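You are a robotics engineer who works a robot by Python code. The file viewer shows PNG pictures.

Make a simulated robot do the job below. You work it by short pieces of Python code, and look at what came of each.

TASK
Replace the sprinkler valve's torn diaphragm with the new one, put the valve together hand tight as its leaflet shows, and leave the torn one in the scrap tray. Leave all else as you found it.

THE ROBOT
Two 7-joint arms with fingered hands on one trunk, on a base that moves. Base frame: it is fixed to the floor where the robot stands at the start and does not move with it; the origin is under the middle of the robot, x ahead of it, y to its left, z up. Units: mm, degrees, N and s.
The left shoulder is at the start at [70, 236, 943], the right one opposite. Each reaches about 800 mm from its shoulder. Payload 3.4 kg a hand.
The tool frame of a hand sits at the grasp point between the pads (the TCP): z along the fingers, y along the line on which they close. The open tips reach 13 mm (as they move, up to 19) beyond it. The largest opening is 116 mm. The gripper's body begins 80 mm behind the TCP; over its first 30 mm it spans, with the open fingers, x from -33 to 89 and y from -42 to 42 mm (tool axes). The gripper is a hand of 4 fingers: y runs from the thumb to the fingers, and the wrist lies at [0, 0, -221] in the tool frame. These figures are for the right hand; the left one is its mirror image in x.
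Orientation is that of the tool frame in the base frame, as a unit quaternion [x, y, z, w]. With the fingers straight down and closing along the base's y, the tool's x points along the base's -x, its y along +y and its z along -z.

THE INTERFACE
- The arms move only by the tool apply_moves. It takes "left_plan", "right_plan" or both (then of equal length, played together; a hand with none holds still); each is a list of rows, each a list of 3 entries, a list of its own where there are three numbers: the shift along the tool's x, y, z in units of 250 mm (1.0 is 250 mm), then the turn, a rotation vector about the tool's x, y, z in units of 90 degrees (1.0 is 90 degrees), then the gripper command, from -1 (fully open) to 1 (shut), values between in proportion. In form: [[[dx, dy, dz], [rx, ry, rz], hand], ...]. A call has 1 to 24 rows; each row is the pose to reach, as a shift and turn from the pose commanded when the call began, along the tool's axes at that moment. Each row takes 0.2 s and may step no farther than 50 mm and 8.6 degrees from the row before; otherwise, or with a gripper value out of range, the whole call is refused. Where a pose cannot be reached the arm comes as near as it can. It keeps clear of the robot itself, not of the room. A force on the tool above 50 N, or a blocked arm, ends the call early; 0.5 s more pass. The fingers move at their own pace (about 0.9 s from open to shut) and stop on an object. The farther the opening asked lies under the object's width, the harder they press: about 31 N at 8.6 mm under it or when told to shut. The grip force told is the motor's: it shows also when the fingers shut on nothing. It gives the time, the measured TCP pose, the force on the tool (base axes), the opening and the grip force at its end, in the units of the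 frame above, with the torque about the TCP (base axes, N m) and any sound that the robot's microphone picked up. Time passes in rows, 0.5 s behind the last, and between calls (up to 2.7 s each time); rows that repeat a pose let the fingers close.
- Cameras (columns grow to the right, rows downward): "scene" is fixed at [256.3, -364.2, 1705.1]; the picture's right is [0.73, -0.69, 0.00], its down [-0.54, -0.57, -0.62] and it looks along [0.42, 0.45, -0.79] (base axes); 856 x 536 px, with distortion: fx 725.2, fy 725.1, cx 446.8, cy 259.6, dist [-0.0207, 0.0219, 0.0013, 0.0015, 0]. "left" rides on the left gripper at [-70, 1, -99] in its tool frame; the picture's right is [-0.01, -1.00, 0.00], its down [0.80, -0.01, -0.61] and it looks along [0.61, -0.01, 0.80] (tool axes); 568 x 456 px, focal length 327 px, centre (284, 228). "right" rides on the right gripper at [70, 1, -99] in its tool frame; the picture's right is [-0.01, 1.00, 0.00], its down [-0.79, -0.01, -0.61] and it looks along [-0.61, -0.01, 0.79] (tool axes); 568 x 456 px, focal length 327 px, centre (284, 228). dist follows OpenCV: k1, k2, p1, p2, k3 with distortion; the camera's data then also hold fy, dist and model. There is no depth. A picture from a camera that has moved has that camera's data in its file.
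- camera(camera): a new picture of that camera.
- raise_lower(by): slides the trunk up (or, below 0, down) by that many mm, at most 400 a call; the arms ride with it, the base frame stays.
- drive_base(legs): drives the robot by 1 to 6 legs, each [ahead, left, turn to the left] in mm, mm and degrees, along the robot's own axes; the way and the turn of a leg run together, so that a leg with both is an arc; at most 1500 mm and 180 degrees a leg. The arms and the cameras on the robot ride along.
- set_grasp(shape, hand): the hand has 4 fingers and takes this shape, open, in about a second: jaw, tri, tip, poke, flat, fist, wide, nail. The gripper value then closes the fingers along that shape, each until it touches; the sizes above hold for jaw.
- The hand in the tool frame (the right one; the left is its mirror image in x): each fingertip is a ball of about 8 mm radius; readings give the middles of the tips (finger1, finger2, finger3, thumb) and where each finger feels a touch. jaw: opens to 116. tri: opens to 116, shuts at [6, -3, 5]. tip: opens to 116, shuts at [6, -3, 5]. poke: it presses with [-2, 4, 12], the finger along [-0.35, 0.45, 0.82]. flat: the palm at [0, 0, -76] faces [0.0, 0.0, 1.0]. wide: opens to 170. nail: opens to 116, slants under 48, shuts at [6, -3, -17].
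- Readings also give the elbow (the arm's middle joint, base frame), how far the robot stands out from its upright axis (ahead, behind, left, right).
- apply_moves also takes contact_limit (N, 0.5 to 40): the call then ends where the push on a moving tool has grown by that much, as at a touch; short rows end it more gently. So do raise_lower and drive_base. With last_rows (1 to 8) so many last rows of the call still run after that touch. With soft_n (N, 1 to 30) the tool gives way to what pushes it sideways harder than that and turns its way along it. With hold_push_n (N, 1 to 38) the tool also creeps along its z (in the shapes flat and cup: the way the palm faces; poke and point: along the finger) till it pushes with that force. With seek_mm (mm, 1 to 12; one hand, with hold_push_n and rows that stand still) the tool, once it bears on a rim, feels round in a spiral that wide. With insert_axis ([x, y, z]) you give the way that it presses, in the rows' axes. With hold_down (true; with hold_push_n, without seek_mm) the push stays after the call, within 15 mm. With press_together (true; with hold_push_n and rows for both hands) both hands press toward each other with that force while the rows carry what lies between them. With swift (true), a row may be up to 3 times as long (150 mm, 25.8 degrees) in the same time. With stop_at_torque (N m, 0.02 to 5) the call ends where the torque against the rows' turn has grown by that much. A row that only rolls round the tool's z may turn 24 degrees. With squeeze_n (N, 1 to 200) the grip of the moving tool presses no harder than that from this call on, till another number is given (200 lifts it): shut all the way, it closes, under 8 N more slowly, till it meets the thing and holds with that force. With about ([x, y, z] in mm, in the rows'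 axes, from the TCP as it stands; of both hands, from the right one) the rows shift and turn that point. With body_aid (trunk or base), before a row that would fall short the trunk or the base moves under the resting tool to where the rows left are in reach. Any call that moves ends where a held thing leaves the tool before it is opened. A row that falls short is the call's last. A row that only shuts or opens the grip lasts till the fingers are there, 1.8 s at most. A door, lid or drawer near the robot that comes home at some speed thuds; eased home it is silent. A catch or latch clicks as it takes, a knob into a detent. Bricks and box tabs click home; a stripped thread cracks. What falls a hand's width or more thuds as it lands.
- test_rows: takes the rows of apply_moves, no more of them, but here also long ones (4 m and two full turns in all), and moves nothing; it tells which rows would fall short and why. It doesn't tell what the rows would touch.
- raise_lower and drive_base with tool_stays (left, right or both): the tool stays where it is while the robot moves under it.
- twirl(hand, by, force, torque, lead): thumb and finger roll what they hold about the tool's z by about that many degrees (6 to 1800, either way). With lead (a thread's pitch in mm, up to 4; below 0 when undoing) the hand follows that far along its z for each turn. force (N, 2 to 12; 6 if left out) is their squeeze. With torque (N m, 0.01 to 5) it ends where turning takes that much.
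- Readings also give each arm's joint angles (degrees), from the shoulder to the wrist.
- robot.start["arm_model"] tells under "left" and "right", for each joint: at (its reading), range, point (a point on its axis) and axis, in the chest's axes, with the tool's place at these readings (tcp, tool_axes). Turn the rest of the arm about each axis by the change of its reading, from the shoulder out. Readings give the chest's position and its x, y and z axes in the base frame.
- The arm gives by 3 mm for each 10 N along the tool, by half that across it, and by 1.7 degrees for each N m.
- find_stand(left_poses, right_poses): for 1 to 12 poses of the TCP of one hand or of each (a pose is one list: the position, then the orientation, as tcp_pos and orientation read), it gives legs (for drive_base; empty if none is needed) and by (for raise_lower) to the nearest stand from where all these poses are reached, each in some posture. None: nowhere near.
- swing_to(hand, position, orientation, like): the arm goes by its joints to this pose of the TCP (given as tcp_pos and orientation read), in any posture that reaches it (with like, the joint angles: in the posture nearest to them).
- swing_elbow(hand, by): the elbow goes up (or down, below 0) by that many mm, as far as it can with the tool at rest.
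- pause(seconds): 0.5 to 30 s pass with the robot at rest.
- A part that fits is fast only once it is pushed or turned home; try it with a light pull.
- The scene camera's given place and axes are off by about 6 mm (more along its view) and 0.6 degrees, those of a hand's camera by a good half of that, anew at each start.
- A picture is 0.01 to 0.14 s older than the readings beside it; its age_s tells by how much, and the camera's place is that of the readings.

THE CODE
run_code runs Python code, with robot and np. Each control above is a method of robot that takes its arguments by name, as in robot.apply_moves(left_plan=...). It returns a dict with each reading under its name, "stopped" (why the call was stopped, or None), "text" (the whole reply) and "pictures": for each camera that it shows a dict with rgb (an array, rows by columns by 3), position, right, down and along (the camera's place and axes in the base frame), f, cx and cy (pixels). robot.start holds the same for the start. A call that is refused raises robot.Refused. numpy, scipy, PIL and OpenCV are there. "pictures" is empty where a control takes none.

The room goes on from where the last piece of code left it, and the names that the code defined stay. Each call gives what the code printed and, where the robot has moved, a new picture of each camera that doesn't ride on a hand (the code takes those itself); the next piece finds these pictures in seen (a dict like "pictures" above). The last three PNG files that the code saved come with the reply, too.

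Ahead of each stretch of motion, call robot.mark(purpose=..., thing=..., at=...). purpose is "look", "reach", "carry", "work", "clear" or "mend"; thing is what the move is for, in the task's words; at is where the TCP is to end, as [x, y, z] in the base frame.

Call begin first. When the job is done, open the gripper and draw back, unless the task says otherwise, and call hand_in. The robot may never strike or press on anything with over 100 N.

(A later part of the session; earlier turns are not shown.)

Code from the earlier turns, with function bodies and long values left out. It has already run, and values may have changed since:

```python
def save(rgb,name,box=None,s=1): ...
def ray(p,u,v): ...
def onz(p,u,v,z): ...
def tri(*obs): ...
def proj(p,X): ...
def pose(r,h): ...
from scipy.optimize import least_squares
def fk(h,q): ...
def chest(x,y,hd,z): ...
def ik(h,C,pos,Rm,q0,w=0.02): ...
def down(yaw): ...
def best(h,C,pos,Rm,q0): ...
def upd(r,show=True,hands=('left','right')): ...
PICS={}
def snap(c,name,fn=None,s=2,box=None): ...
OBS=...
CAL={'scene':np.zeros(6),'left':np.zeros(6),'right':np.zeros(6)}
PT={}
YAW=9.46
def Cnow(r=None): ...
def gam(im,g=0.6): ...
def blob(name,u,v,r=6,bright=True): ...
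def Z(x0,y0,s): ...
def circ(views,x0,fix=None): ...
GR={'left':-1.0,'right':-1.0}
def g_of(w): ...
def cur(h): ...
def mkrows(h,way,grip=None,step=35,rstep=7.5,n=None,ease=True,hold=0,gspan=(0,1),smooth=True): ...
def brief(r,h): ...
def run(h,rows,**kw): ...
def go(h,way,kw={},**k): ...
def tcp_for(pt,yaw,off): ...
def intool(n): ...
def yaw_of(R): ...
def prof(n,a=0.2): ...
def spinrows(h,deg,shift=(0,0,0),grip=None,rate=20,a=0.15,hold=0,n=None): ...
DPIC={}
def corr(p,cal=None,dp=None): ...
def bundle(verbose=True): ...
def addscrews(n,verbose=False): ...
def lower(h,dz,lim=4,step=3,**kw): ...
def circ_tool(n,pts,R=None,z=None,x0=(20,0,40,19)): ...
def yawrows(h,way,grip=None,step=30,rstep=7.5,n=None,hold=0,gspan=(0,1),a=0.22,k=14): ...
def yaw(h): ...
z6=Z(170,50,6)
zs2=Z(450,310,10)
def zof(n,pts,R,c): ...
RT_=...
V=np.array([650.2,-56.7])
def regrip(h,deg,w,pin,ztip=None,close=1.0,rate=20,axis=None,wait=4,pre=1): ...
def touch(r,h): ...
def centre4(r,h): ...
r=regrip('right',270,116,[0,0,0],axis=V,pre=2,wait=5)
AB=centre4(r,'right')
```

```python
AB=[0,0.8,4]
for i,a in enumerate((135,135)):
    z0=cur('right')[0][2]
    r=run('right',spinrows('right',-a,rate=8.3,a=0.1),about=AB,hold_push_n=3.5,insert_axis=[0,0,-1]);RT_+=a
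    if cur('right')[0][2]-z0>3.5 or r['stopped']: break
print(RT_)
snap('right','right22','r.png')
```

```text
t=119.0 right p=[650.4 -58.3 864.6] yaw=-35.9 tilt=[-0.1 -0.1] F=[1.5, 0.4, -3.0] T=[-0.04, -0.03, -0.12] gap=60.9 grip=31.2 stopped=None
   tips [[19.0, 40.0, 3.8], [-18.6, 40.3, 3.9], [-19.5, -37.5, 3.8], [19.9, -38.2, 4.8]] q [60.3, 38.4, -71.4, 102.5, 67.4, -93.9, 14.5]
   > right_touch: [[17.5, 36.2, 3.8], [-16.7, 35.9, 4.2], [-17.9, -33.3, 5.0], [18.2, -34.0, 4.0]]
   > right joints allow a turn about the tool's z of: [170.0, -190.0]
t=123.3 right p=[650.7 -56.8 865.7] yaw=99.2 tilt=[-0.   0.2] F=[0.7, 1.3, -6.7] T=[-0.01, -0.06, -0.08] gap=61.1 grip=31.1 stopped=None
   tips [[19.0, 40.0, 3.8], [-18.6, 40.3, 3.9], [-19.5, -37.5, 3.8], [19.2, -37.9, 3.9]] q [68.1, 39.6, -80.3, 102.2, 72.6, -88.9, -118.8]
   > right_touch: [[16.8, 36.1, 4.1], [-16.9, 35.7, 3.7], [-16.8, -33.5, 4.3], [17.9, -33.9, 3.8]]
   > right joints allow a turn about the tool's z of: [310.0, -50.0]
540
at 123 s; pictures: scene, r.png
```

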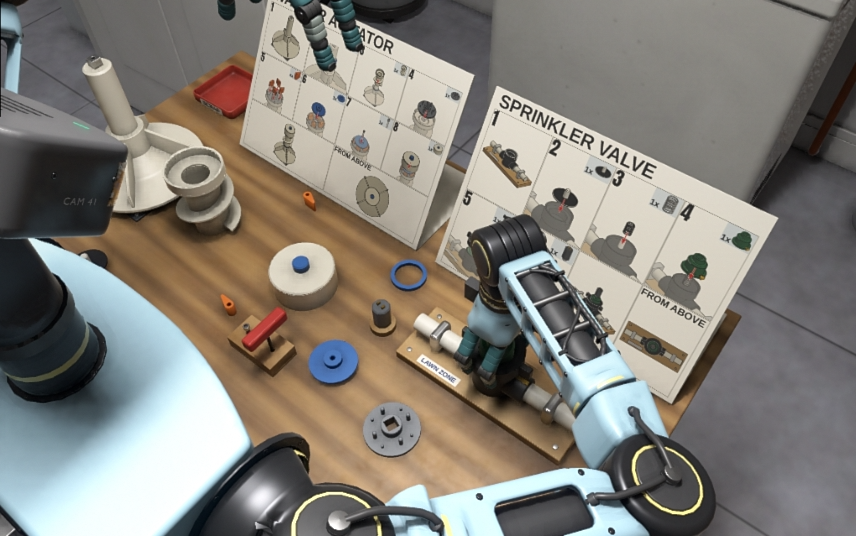

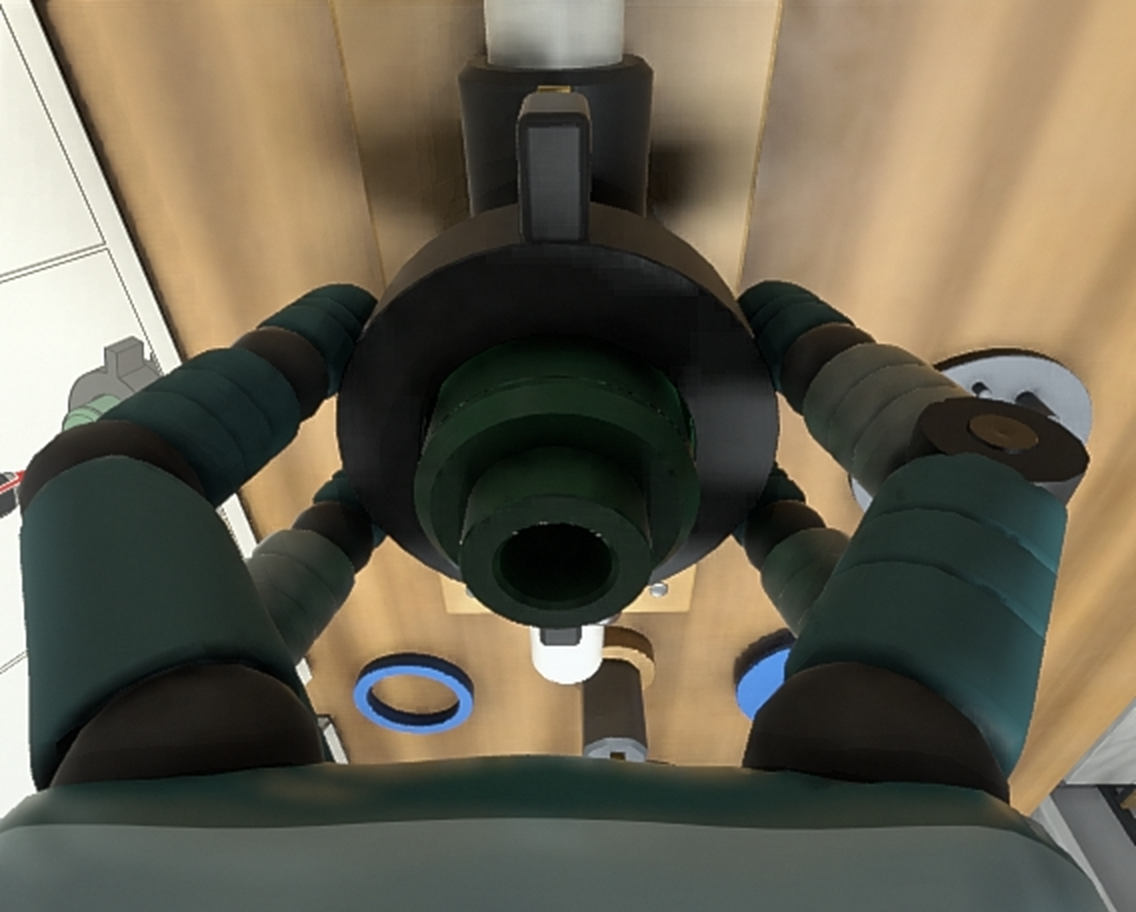

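```python
V=np.array([650.2,-57.0])
r=regrip('right',270,116,[0,0,0],axis=V,pre=2,wait=5)
AB=centre4(r,'right');print(AB)
if AB:
  AB[1]-=0.3
  for i,a in enumerate((100,90,80)):
    z0=cur('right')[0][2]
    r=run('right',spinrows('right',-a,rate=8.3,a=0.12),about=AB,hold_push_n=3.5,insert_axis=[0,0,-1]);RT_+=a
    if cur('right')[0][2]-z0>3 or r['stopped'] or r['right_ft_force'][2]>-1.5: break
print(RT_)
snap('right','right23','r.png')
```

```text
t=131.6 right p=[650.9 -56.8 866.5] yaw=-170.4 tilt=[-0.   0.5] F=[0.3, 0.2, 0.5] T=[-0.05, 0.03, 0.1] gap=60.9 grip=30.8 stopped=None
   tips [[19.6, 40.4, 4.5], [-18.6, 40.3, 3.9], [-19.5, -37.5, 3.8], [19.2, -37.9, 3.9]] q [44.9, 31.2, -51.6, 102.4, 54.5, -105.7, 142.5]
   > left_mean force: [0.04, 0.18, 0.09]
   > right_mean force: [-0.17, -0.01, 0.01]
   > right_touch: [[17.1, 36.4, 5.5], [-17.4, 36.0, 4.1], [-17.3, -34.3, 4.5], [17.8, -33.5, 3.8]]
   > right joints allow a turn about the tool's z of: [40.0, -320.0]
[0.0, 1.1500000000000021, 4.0]
t=135.0 right p=[651.  -57.6 867.4] yaw=-70.8 tilt=[-0.3 -0.1] F=[1.3, 1.5, -3.1] T=[-0.06, -0.01, -0.1] gap=60.8 grip=30.8 stopped=None
   tips [[19.6, 40.4, 4.5], [-18.6, 40.3, 3.9], [-19.5, -37.5, 3.8], [19.7, -37.5, 4.3]] q [53.9, 36.0, -62.9, 102.5, 62.8, -99.3, 47.3]
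   > right_touch: [[16.9, 35.7, 4.3], [-17.1, 36.1, 3.9], [-16.8, -34.1, 4.3], [17.4, -34.7, 3.9]]
   > right joints allow a turn about the tool's z of: [130.0, -220.0]
t=138.2 right p=[651.5 -58.1 869. ] yaw=19.1 tilt=[0. 0.] F=[-1.2, 2.1, -3.6] T=[-0.08, -0.06, -0.05] gap=60.8 grip=31.2 stopped=None
   tips [[19.6, 40.4, 4.5], [-18.6, 40.3, 3.9], [-19.4, -38.3, 4.5], [19.1, -38.0, 3.8]] q [60.7, 38.3, -71.0, 102.5, 67.7, -94.5, -40.7]
   > right_touch: [[17.0, 35.4, 4.8], [-16.8, 35.8, 3.9], [-16.8, -34.1, 3.6], [16.8, -34.7, 3.7]]
   > right joints allow a turn about the tool's z of: [220.0, -130.0]
t=141.0 right p=[652.4 -56.1 869.9] yaw=99.3 tilt=[0.1 0.2] F=[-1.6, 3.3, -3.1] T=[0.0, -0.08, -0.04] gap=60.8 grip=30.3 stopped=None
   tips [[19.6, 40.4, 4.5], [-18.6, 40.3, 3.9], [-19.4, -38.3, 4.5], [19.1, -38.0, 3.8]] q [65.6, 39.4, -76.8, 102.5, 71.0, -91.0, -119.5]
   > right_touch: [[17.3, 35.9, 5.2], [-17.0, 36.2, 3.4], [-17.4, -33.5, 4.1], [17.4, -34.0, 4.1]]
   > right joints allow a turn about the tool's z of: [300.0, -50.0]
810
at 141 s; pictures: scene, r.png
```

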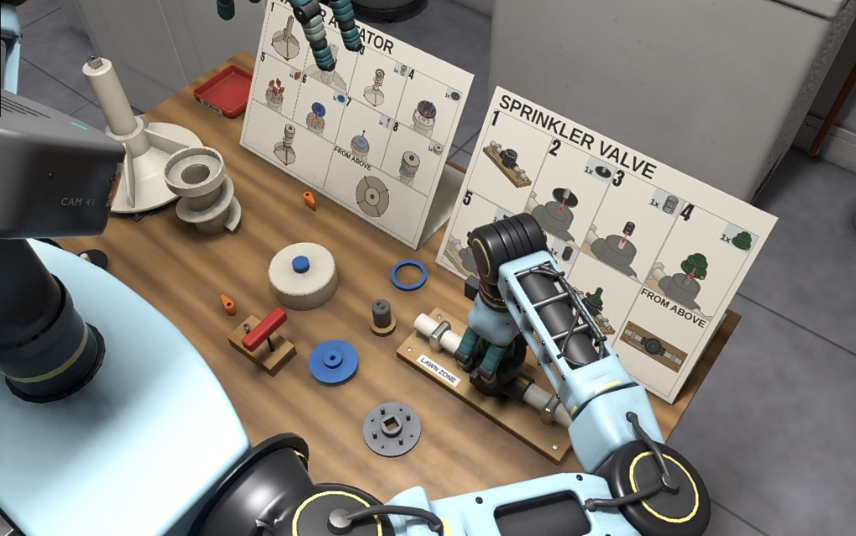

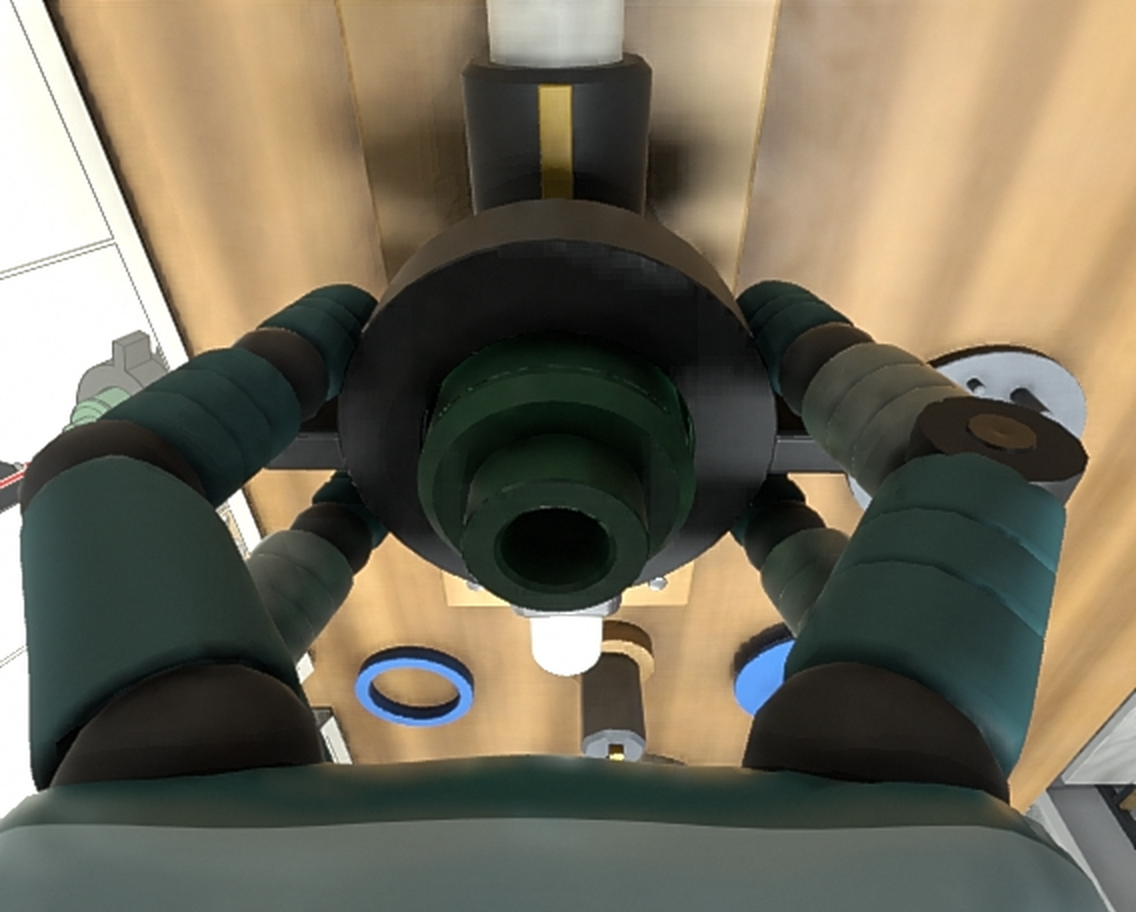

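```python
V=np.array([650.5,-56.8])
r=regrip('right',270,116,[0,0,0],axis=V,pre=2,wait=5)
AB=centre4(r,'right');print(AB)
if AB:
  AB[1]-=0.3
  for i,a in enumerate((100,90,90)):
    z0=cur('right')[0][2]
    r=run('right',spinrows('right',-a,rate=8.3,a=0.12),about=AB,hold_push_n=3.5,insert_axis=[0,0,-1]);RT_+=a
    if cur('right')[0][2]-z0>3 or r['stopped'] or r['right_ft_force'][2]>-1.5: break
print(RT_)
snap('right','right24','r.png')
```

```text
t=148.4 right p=[649.3 -56.9 869. ] yaw=-170.6 tilt=[-0.1  0.3] F=[0.2, 1.3, -0.1] T=[-0.12, 0.03, 0.02] gap=61.5 grip=31.2 stopped=None
   tips [[19.3, 39.1, 4.5], [-19.3, 38.3, 5.7], [-19.2, -39.3, 4.6], [19.3, -39.0, 3.9]] q [45.6, 31.7, -52.1, 102.7, 55.4, -105.7, 142.9]
   > left_mean force: [-0.01, -0.29, -0.03]
   > right_mean force: [0.06, 0.97, 0.05]
   > right_touch: [[17.5, 35.0, 4.8], [-18.0, 33.7, 4.8], [-17.7, -35.2, 4.3], [16.5, -34.9, 3.9]]
   > right joints allow a turn about the tool's z of: [30.0, -320.0]
[0.0, -0.34999999999999964, 4.0]
t=151.7 right p=[651.8 -56.5 871.1] yaw=-70.6 tilt=[-0.1  0.1] F=[0.9, 1.0, -2.8] T=[-0.12, -0.01, -0.08] gap=61.5 grip=30.9 stopped=None
   tips [[19.3, 39.1, 4.5], [-19.3, 38.3, 5.7], [-19.2, -39.3, 4.6], [19.3, -39.0, 3.9]] q [54.6, 36.2, -63.3, 102.6, 63.3, -99.3, 47.2]
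   > right_touch: [[17.1, 34.9, 4.8], [-17.1, 34.4, 4.9], [-17.2, -34.4, 4.8], [18.0, -35.2, 4.0]]
   > right joints allow a turn about the tool's z of: [130.0, -220.0]
t=154.7 right p=[651.5 -55.3 871.2] yaw=19.5 tilt=[0.1 0.1] F=[2.4, 0.2, -3.3] T=[-0.18, -0.11, -0.06] gap=61.5 grip=30.9 stopped=None
   tips [[19.3, 39.1, 4.5], [-19.3, 38.3, 5.7], [-19.2, -39.3, 4.6], [19.3, -39.0, 3.9]] q [61.2, 38.4, -71.2, 102.8, 68.1, -94.5, -40.5]
   > right_touch: [[16.8, 35.3, 4.3], [-17.3, 34.0, 5.3], [-16.8, -34.7, 4.5], [18.4, -35.4, 4.3]]
   > right joints allow a turn about the tool's z of: [220.0, -130.0]
t=157.9 right p=[649.8 -56.9 873.4] yaw=109.6 tilt=[-0.1  0.5] F=[0.8, 1.4, 0.2] T=[0.0, 0.01, 0.01] gap=61.3 grip=31.2 stopped=None
   tips [[19.3, 39.1, 4.5], [-18.7, 37.8, 4.6], [-19.2, -39.3, 4.6], [19.3, -39.0, 3.9]] q [66.5, 39.9, -77.3, 103.2, 72.1, -90.8, -129.4]
   > right_touch: [[17.3, 35.2, 5.1], [-17.1, 33.4, 5.1], [-17.4, -35.0, 5.0], [17.8, -34.6, 4.4]]
   > right joints allow a turn about the tool's z of: [310.0, -40.0]
1090
at 158 s; pictures: scene, r.png
```

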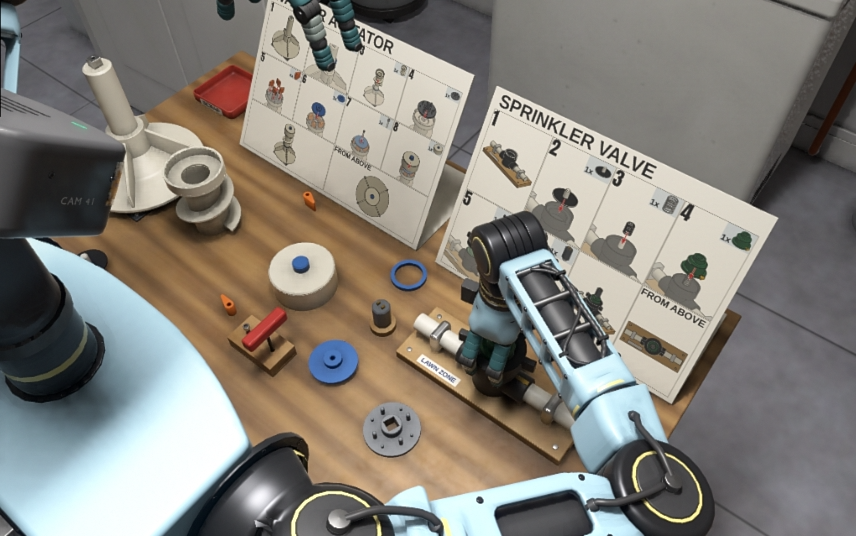

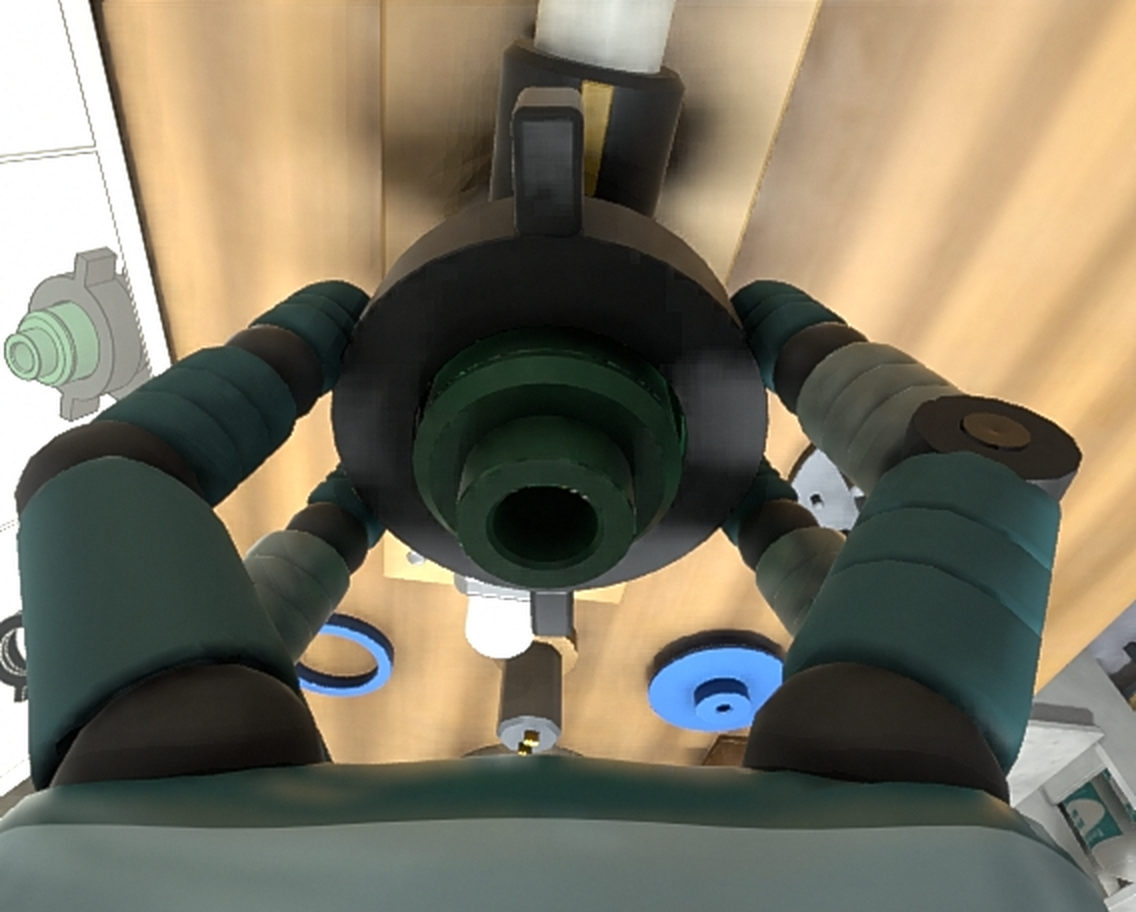

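```python
def W(u,v,z): 
    c,s_=np.cos(np.radians(YAW)),np.sin(np.radians(YAW));return np.array([u*c-v*s_,u*s_+v*c,z])
RING_FREE=cur('right')
robot.mark(purpose='carry',thing='valve ring',at=W(490,-322,791).tolist())
r=lower('right',24,lim=6,step=5)
if not r['stopped']:
    p0,_=cur('right');dy=YAW+90-yaw('right')
    run('right',yawrows('right',[(p0+[0,0,42],0),(W(530,-280,935),dy*0.7),(W(490,-322,870),dy),(W(490,-322,806),dy)],step=28))
snap('right','right25','r.png');save(gam(snap('scene','scene25')['rgb'],.5),'b.png',(450,310,550,410),10)
```

```text
t=159.5 right p=[648.5 -57.4 897.4] yaw=109.5 tilt=[0.  0.4] F=[-0.1, 0.3, -0.9] T=[0.0, 0.0, 0.01] gap=61.5 grip=31.1 stopped=None
   tips [[19.3, 39.1, 4.5], [-18.7, 37.8, 4.6], [-19.2, -39.3, 4.6], [19.3, -39.0, 3.9]] q [68.5, 40.2, -75.6, 104.5, 74.3, -93.7, -128.7]
   > right_touch: [[15.7, 35.0, 4.9], [-17.2, 33.5, 4.4], [-17.0, -34.7, 5.5], [17.8, -35.4, 3.7]]
   > right joints allow a turn about the tool's z of: [310.0, -40.0]
t=163.3 right p=[ 535.8 -236.9  807. ] yaw=99.2 tilt=[0.1 0.2] F=[-0.6, 0.6, -1.0] T=[-0.04, -0.02, 0.01] gap=61.2 grip=31.0 stopped=None
   tips [[19.3, 39.1, 4.5], [-19.5, 37.7, 3.7], [-19.2, -39.3, 4.6], [20.5, -38.7, 4.4]] q [46.9, 82.2, -78.9, 130.7, 64.1, -70.2, -127.7]
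   > right_touch: [[17.0, 34.2, 4.4], [-17.3, 34.7, 4.2], [-16.4, -34.6, 4.2], [17.5, -35.2, 3.7]]
   > right joints allow a turn about the tool's z of: [300.0, -40.0]
at 163 s; pictures: scene, r.png, b.png
```

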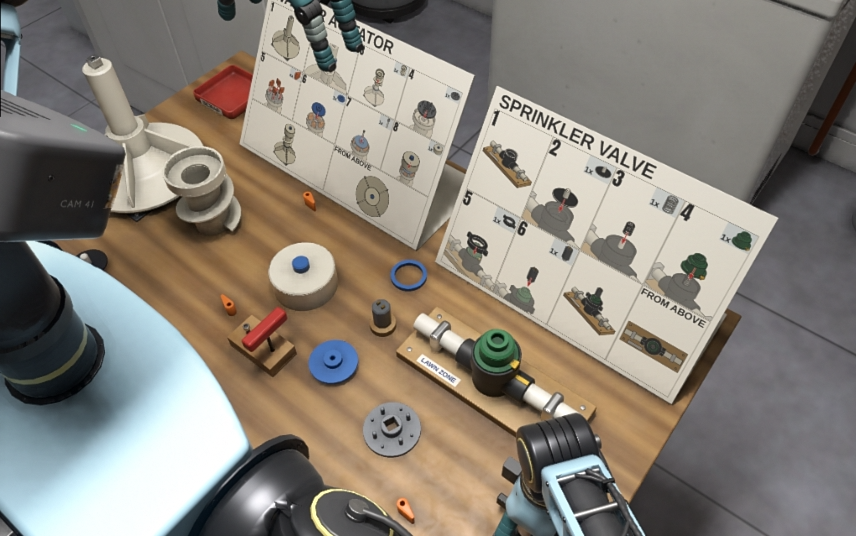

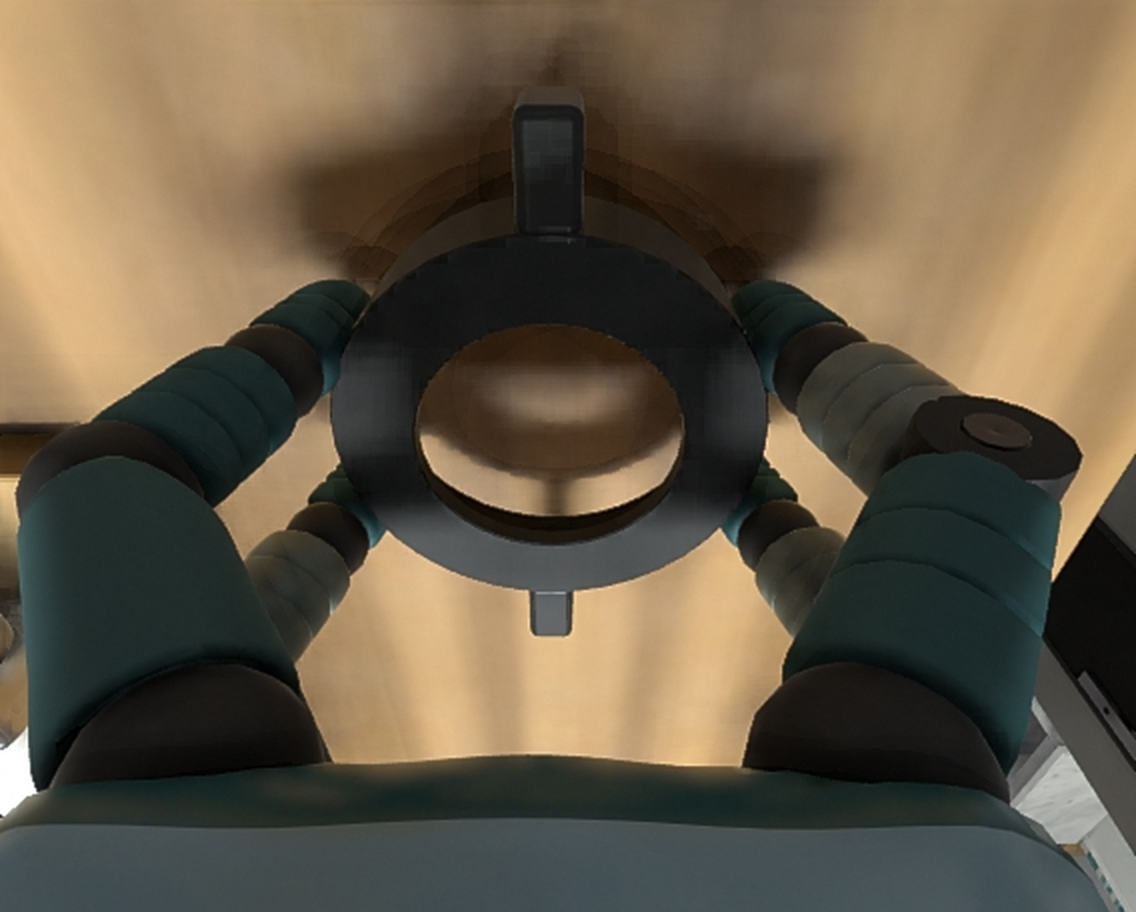

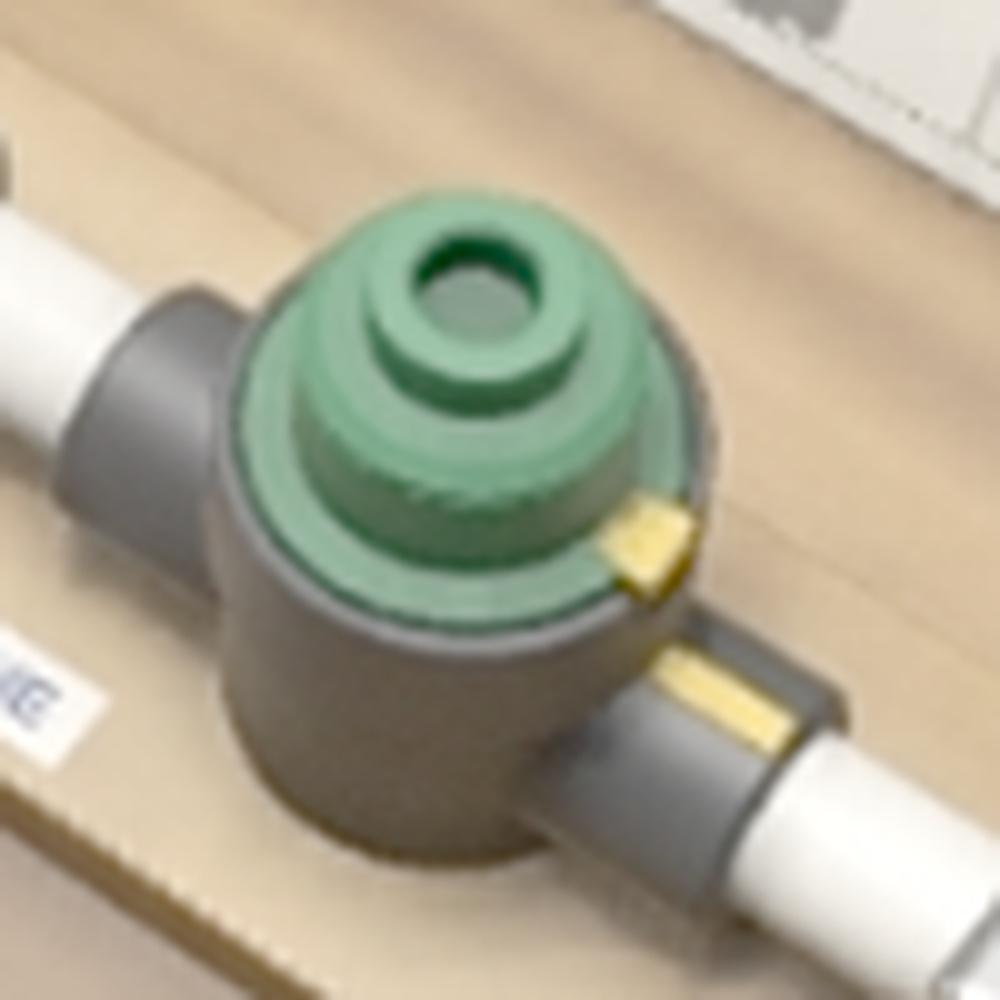

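```python
r=lower('right',-27,lim=3)
RING_PARK=cur('right');snap('right','right26')
if r['stopped']:
    robot.mark(purpose='clear',thing='valve ring',at=(RING_PARK[0]+[0,0,60]).tolist())
    run('right',[[[0,0,0],[0,0,0],g_of(84)]]*2)
    snap('right','right27','a.png')
    robot.mark(purpose='reach',thing='bonnet',at=[*V,877.5])
    p0,_=cur('right');dy=YAW+90-yaw('right')
    run('right',yawrows('right',[(p0+[0,0,70],0),(W(530,-270,940),dy),([*V,950],dy),([*V,922],dy)],step=32,grip=g_of(62),gspan=(0.3,0.8)))
    snap('right','right28','r.png')
```

```text
t=165.2 right p=[ 537.6 -236.5  793.2] yaw=99.2 tilt=[-0.1  0.2] F=[0.2, 0.0, -0.6] T=[-0.04, 0.03, -0.01] gap=61.3 grip=31.4 stopped=stopped in row 7 (right hand): the force on the tool changed by as much as was asked; the commanded pose now lies on the row's line, as far along as the tool got
   tips [[19.3, 39.1, 4.5], [-19.5, 37.7, 3.7], [-19.2, -39.3, 4.6], [20.5, -38.7, 4.4]] q [45.6, 80.7, -79.7, 128.9, 62.3, -69.0, -127.4]
   > right_touch: [[16.8, 34.7, 4.8], [-17.0, 34.1, 4.2], [-16.7, -35.1, 3.9], [18.2, -35.0, 4.1]]
   > right joints allow a turn about the tool's z of: [300.0, -40.0]
   > stopped in row 7 (right hand): the force on the tool changed by as much as was asked; the commanded pose now lies on the row's line, as far along as the tool got
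t=166.5 right p=[ 537.2 -237.   793.1] yaw=99.2 tilt=[0.1 0.2] F=[-0.7, -0.4, 0.5] T=[0.02, 0.03, 0.03] gap=82.9 grip=0.1 stopped=None
   tips [[19.7, 50.8, 5.6], [-19.5, 50.2, 4.9], [-19.4, -50.2, 4.7], [18.9, -50.1, 3.5]] q [45.6, 80.8, -79.7, 129.0, 62.2, -68.8, -127.4]
   > left_mean force: [-0.02, -0.15, -0.06]
   > right_mean force: [-0.12, -0.09, 0.21]
   > right joints allow a turn about the tool's z of: [300.0, -40.0]
t=169.8 right p=[649.8 -54.8 921. ] yaw=99.5 tilt=[-0.1 -0.3] F=[0.0, 1.2, 0.1] T=[-0.02, 0.03, 0.01] gap=60.9 grip=0.0 stopped=None
   tips [[19.3, 38.5, 3.4], [-18.8, 37.4, 3.8], [-18.7, -39.4, 4.8], [19.1, -38.9, 4.2]] q [68.1, 38.7, -71.3, 104.7, 74.5, -98.9, -118.3]
   > right joints allow a turn about the tool's z of: [290.0, -50.0]
at 170 s; pictures: scene, a.png, r.png
```

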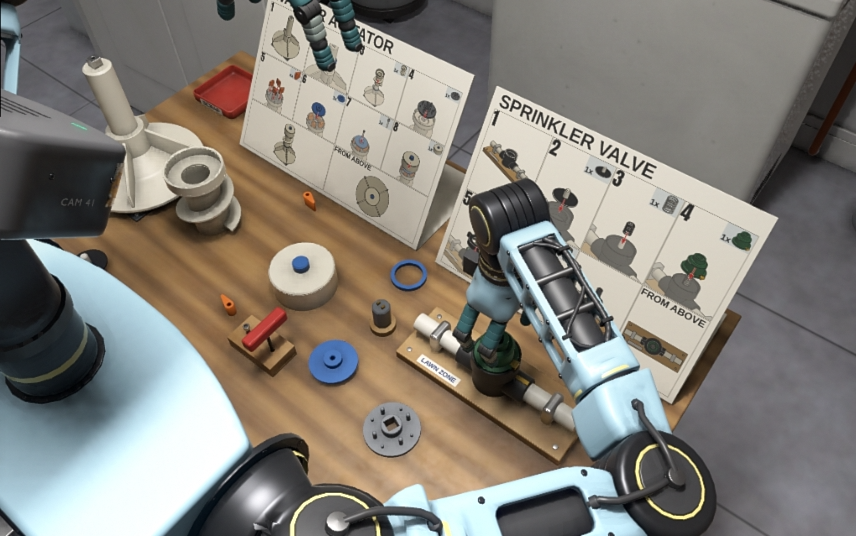

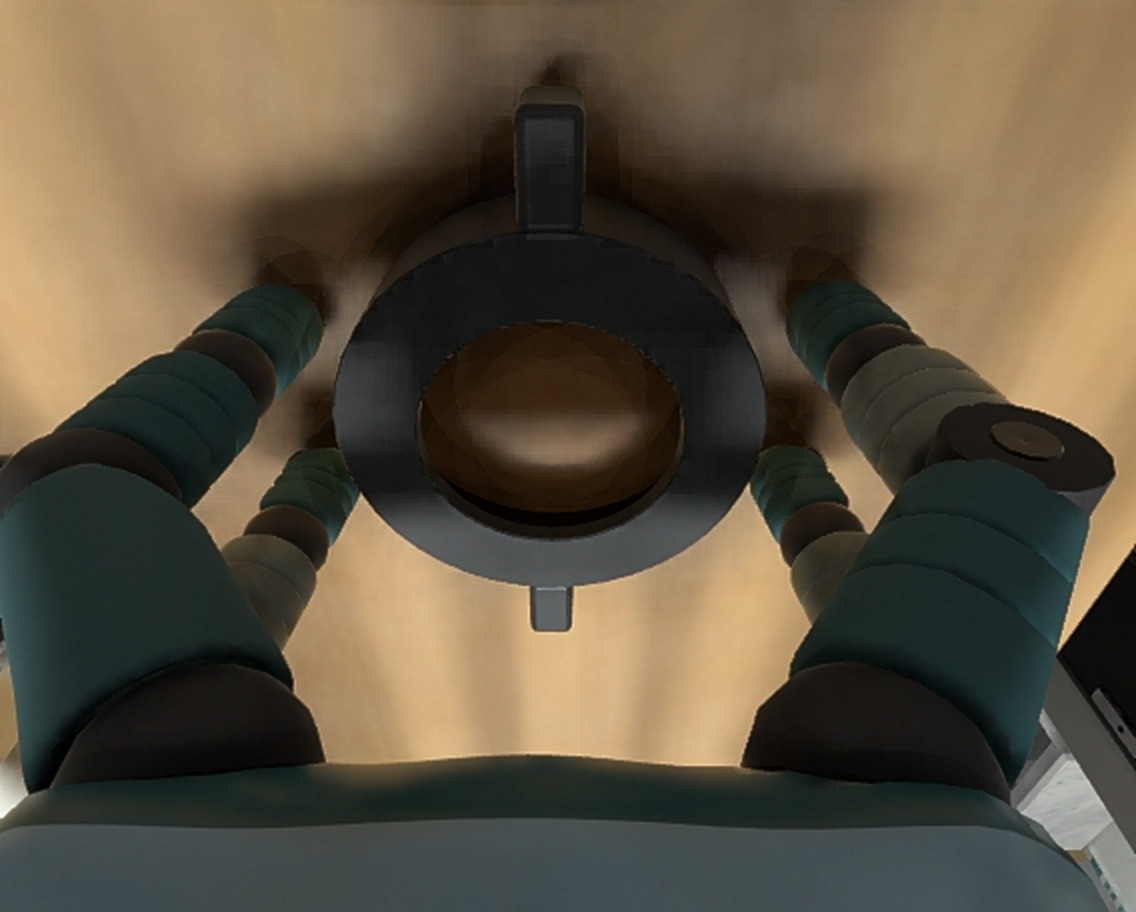

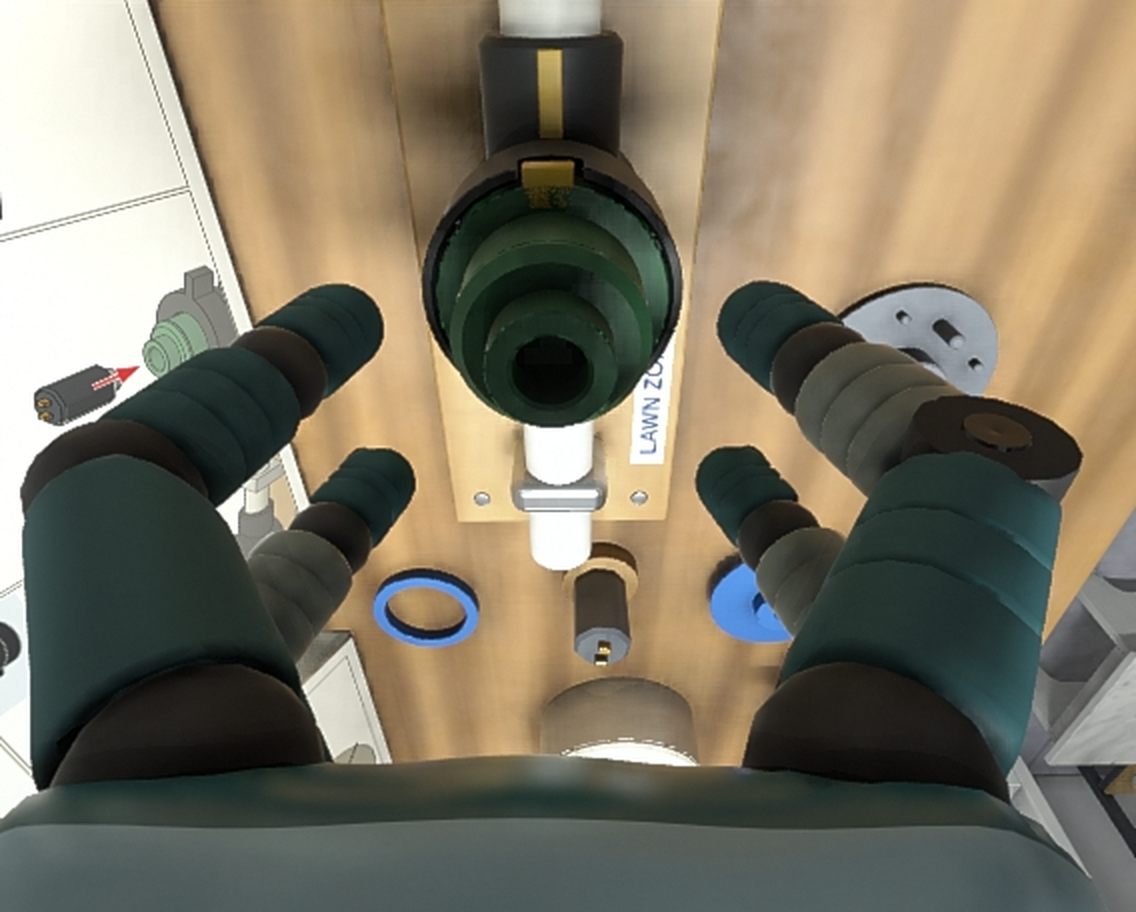

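```python
addscrews('right28',True);bundle(False);print(DPIC.get('right28'))
save(gam(PICS['right28']['rgb'],.45),'a.png',(195,55,355,225),7)
```

```text
right28 scB (np.float64(319.6), np.float64(249.19)) (np.float64(320.0230529384534), np.float64(248.09915212929))
right28 scD (np.float64(241.17), np.float64(249.88)) (np.float64(241.43571112672518), np.float64(248.97082845560084))
{'scene': [4.82, 3.79, -4.17, -0.33, 0.18, 0.06], 'left': [3.75, -0.28, -1.5, 0.23, -0.01, 0.09], 'right': [2.51, -1.04, -1.0, 0.31, 0.15, -0.06]}
centre [650.  -55.1 791.3]
[-0.1 -0.3 -0.2 -0.1 -0.   0. ]
at 170 s; pictures: a.png
```

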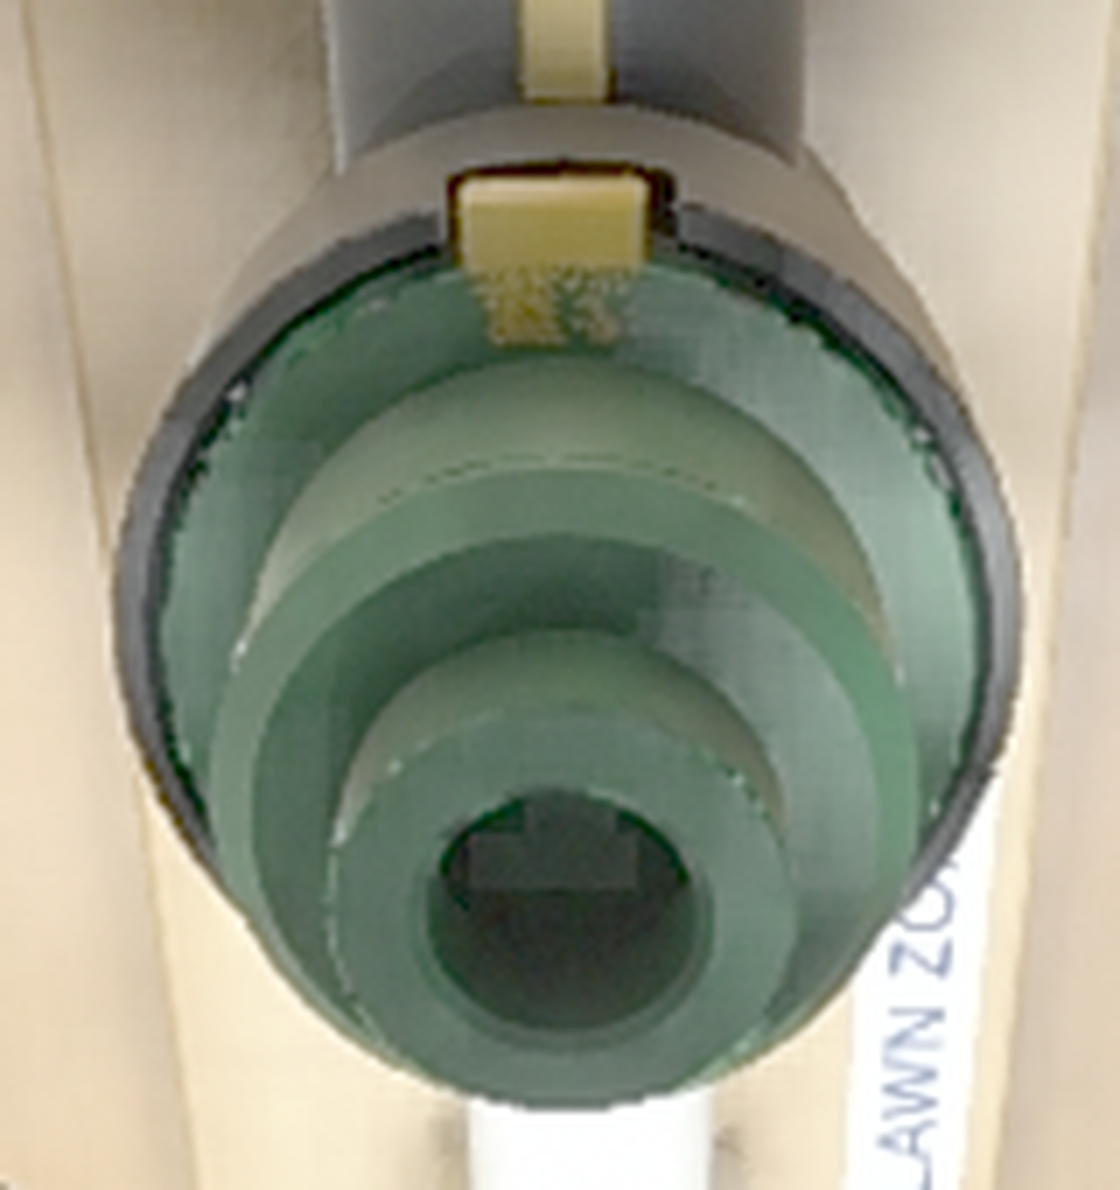

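```python
z7=Z(195,55,7)
rim=z7([(432,212),(300,262),(170,400),(113,610),(160,820),(700,205),(850,275),(970,410),(1023,600),(985,790)])
print('rim',circ({'right28':rim,'scene25':zs2([(217,440),(290,600),(470,660),(590,630),(716,440),(670,310)])},[650,-55,860,33]))
boss=z7([(560,708),(395,770),(330,920),(400,1065),(565,1108),(730,1060),(798,920),(735,778)])
print('boss',circ({'right28':boss,'right17':z6([(665,620),(520,675),(475,790),(540,920),(670,962),(800,910),(860,790),(810,670)])},[650,-55,896,14]))
print('tool boss',circ_tool('right28',boss,R=14.3,x0=(0,0,25,14)))
print('tool rim',circ_tool('right28',rim,R=33.5,x0=(0,0,60,14)))
ct=intool('right28')
print('tab',[onz(ct,u,v,60) for u,v in z7([(460,182),(645,180),(445,212),(680,210),(450,250),(660,250)])])
print('flange',circ_tool('right28',z7([(350,295),(235,400),(165,620),(750,285),(920,440),(978,620)]),z=60,x0=(0,0,60,30)))
```

```text
rim (array([650.3, -54.9, 857.9,  33.9]), np.float64(0.53))
boss (array([650. , -55. , 896.2,  14.2]), np.float64(0.55))
tool boss (array([-0.5, -0.5, 25.1]), 0.3)
tool rim (array([ 0.2, -0.7, 61.1]), 0.28)
tab [array([34.2, -6.9, 60. ]), array([34.2,  5. , 60. ]), array([32.4, -8. , 60. ]), array([32.4,  7.3, 60. ]), array([30.1, -7.8, 60. ]), array([29.9,  6. , 60. ])]
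flange (array([ 1.1, -0.6, 29.6]), 0.15)
at 170 s; pictures: none, as the robot has not moved
```

```python
p0,R0=cur('right');d=R0.apply([0,-0.5,0])
rows=yawrows('right',[(p0+d+[0,0,877-p0[2]],0)],grip=g_of(48),step=14)
rows+=[[rows[-1][0],rows[-1][1],1.0]]*5
run('right',rows,squeeze_n=20)
BON_SEAT=cur('right');snap('right','right29','r.png')
```

```text
t=172.3 right p=[650.6 -54.6 877.6] yaw=99.5 tilt=[ 0.2 -0.1] F=[2.5, 0.9, 1.8] T=[0.04, 0.01, 0.04] gap=38.1 grip=20.9 stopped=None
   tips [[18.8, 27.8, 5.4], [-18.9, 27.5, 5.3], [-19.5, -26.6, 5.8], [19.7, -27.5, 4.7]] q [64.2, 38.8, -73.7, 103.1, 70.3, -93.8, -119.7]
   > left_mean force: [-0.02, 0.12, 0.09]
   > right_mean force: [1.39, 0.12, 2.19]
   > right_touch: [[13.7, 29.6, 14.0], [-13.6, 28.8, 13.8], [-13.9, -29.3, 13.3], [15.3, -30.3, 14.2]]
   > right joints allow a turn about the tool's z of: [300.0, -50.0]
at 172 s; pictures: scene, r.png
```

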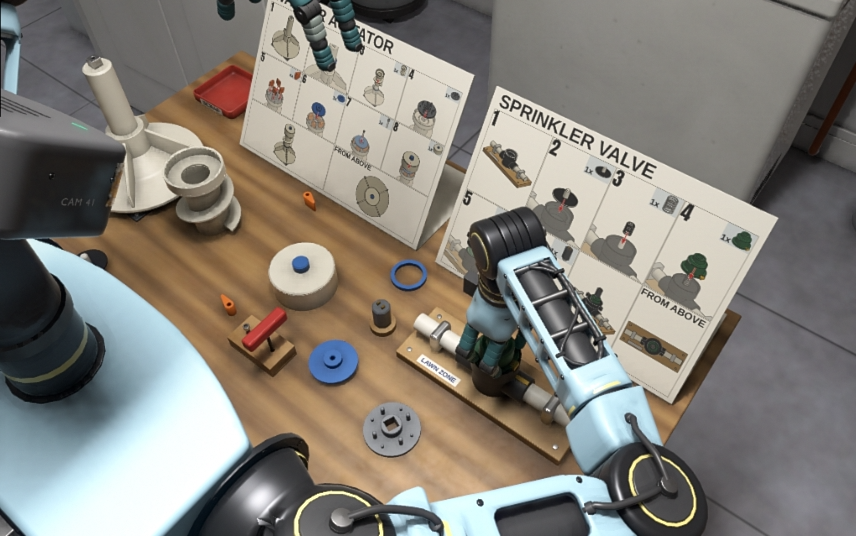

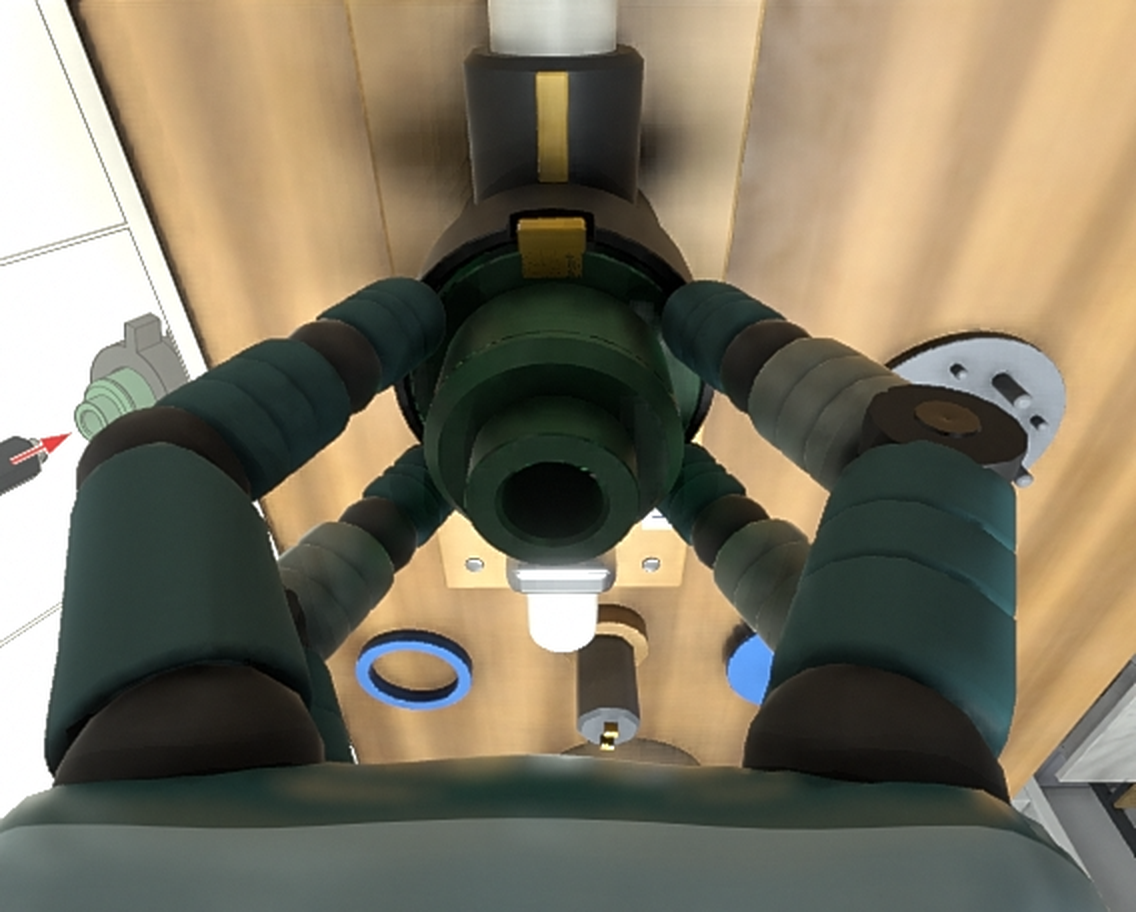

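```python
robot.mark(purpose='mend',thing='bonnet',at=[*V,884])
g=g_of(48)
rows=[[[0,0,0],[0,0,0],g],[[0,0,-3.5/250],[0,0,0],g],[[0,0,-6.5/250],[0,0,0],g]]+[[[0,0,-6.5/250],[0,0,0],1.0]]*5
run('right',rows)
BON_SEAT=cur('right');snap('right','right30','r.png')
# shift all heights by +4.5 mm
DZ=4.5
for c in ('left','right','scene'):
    p=PICS[c+'0'];A=np.stack([p['right'],p['down'],p['along']],1);CAL[c]=CAL[c].copy();CAL[c][:3]+=A.T@np.array([0,0,DZ])
for k in PT: PT[k]=PT[k]+[0,0,DZ]
import inspect
def bundle(verbose=True):
    names=list(OBS);X0=[PT[k] if k in PT else tri(*[(corr(n),u,v) for n,u,v in OBS[k]])[0] for k in names]
    pics=sorted({o[0] for k in names for o in OBS[k]});hp=[n for n in pics if PICS[n]['cam']!='scene'];m=18+6*len(hp)
    def f(x):
        cal={'scene':x[0:6],'left':x[6:12],'right':x[12:18]};X=x[m:].reshape(-1,3);D=x[18:m].reshape(-1,6)
        dp=dict(zip(hp,D));cs={n:corr(n,cal,dp) for n in pics}
        res=[x[0:6]/[4,4,6,.4,.4,.4],x[6:12]/[2,2,3,.25,.25,.25],x[12:18]/[2,2,3,.25,.25,.25],(D/[.7,.7,.6,.15,.15,.15]).ravel(),(X[:4,2]-795.8)/0.5]
        for k,Xi in zip(names,X):
            for n,u,v in OBS[k]:
                res.append((proj(cs[n],Xi)[0]-[u,v])/(0.3 if k.startswith('sc') else 0.7))
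        return np.concatenate(res)
    o=least_squares(f,np.r_[CAL['scene'],CAL['left'],CAL['right'],np.ravel([DPIC.get(n,np.zeros(6)) for n in hp]),np.ravel(X0)],loss='soft_l1',max_nfev=15)
    CAL.update(scene=o.x[:6],left=o.x[6:12],right=o.x[12:18]);DPIC.update(zip(hp,o.x[18:m].reshape(-1,6)))
    for k,Xi in zip(names,o.x[m:].reshape(-1,3)):
        PT[k]=Xi
        if verbose: print(k,Xi,[round(float(np.linalg.norm(proj(corr(n),Xi)[0]-[u,v])),1) for n,u,v in OBS[k]])
    print({k:np.round(v,2).tolist() for k,v in CAL.items()})
    print('centre',(PT['scA']+PT['scB']+PT['scC']+PT['scD'])/4)
bundle()
```

```text
t=176.1 right p=[650.3 -56.6 884.4] yaw=99.5 tilt=[ 0.2 -0.1] F=[-0.2, -0.5, 0.5] T=[0.01, 0.0, 0.03] gap=30.0 grip=14.2 stopped=None
   tips [[18.8, 22.1, 4.4], [-18.3, 20.9, 3.5], [-18.9, -20.4, 3.3], [19.6, -21.7, 3.4]] q [64.6, 38.8, -73.4, 103.5, 70.7, -94.4, -119.4]
   > left_mean force: [-0.12, -0.05, -0.1]
   > right_mean force: [-0.1, 0.3, -0.21]
   > right_touch: [[16.3, 17.4, 4.4], [-16.0, 16.6, 3.4], [-14.8, -16.9, 4.7], [15.8, -17.0, 4.6]]
   > right joints allow a turn about the tool's z of: [300.0, -50.0]
scA [ 635.1 -183.6  795.6] [0.0, 0.2, 0.2, 0.2, 0.1, 0.1, 0.0, 0.0, 0.1, 0.0]
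scB [594.3  61.7 795.6] [0.1, 0.1, 0.2, 0.1, 0.1, 0.1, 0.1, 0.1]
scC [ 705.7 -171.8  795.9] [0.2, 0.1, 0.1, 0.0, 0.0, 0.1]
scD [665.   73.4 795.8] [0.0, 0.2, 0.1, 0.0, 0.0, 0.0, 0.0, 0.1]
blue [503.4 126.2 797.8] [0.2, 0.1, 0.1, 0.1, 0.1]
knob [560.3 272.3 834.4] [1.0, 0.2, 0.6, 0.2]
wood [599.1 128.7 788. ] [0.5, 0.3, 0.8, 0.2, 0.6, 0.6, 0.2]
dog1 [ 436.3 -101.6  798.5] [1.2, 0.0, 0.2, 0.3, 0.4]
dogA [338.  327.7 799. ] [0.5, 0.4, 0.2]
dogB [445.9 306.  801.7] [0.3, 0.1, 0.3]
bolt [438.9 242.7 817.4] [0.3, 0.2, 0.4]
dog3 [664.5 400.1 810.1] [0.0, 0.0]
stem [326.  545.6 802.4] [0.7, 0.9]
tabSE [ 404.9 -337.   775.4] [0.4, 1.0]
leafR [ 809.8 -252.2  780.1] [0.2, 0.4, 0.3]
leafTR [ 952.7 -226.4 1044.4] [0.3, 0.5]
pinL [649.1 -50.4 945.2] [0.1, 0.3, 0.7, 0.1, 0.1]
pinR [650.8 -60.2 945.3] [0.1, 0.1, 0.6, 0.3, 0.1]
{'scene': [4.74, 2.41, -6.34, -0.27, 0.18, 0.05], 'left': [3.59, 0.89, -4.62, 0.13, 0.01, 0.11], 'right': [2.58, 1.27, -4.25, 0.26, 0.14, -0.07]}
centre [650.  -55.1 795.7]
at 176 s; pictures: scene, r.png
```

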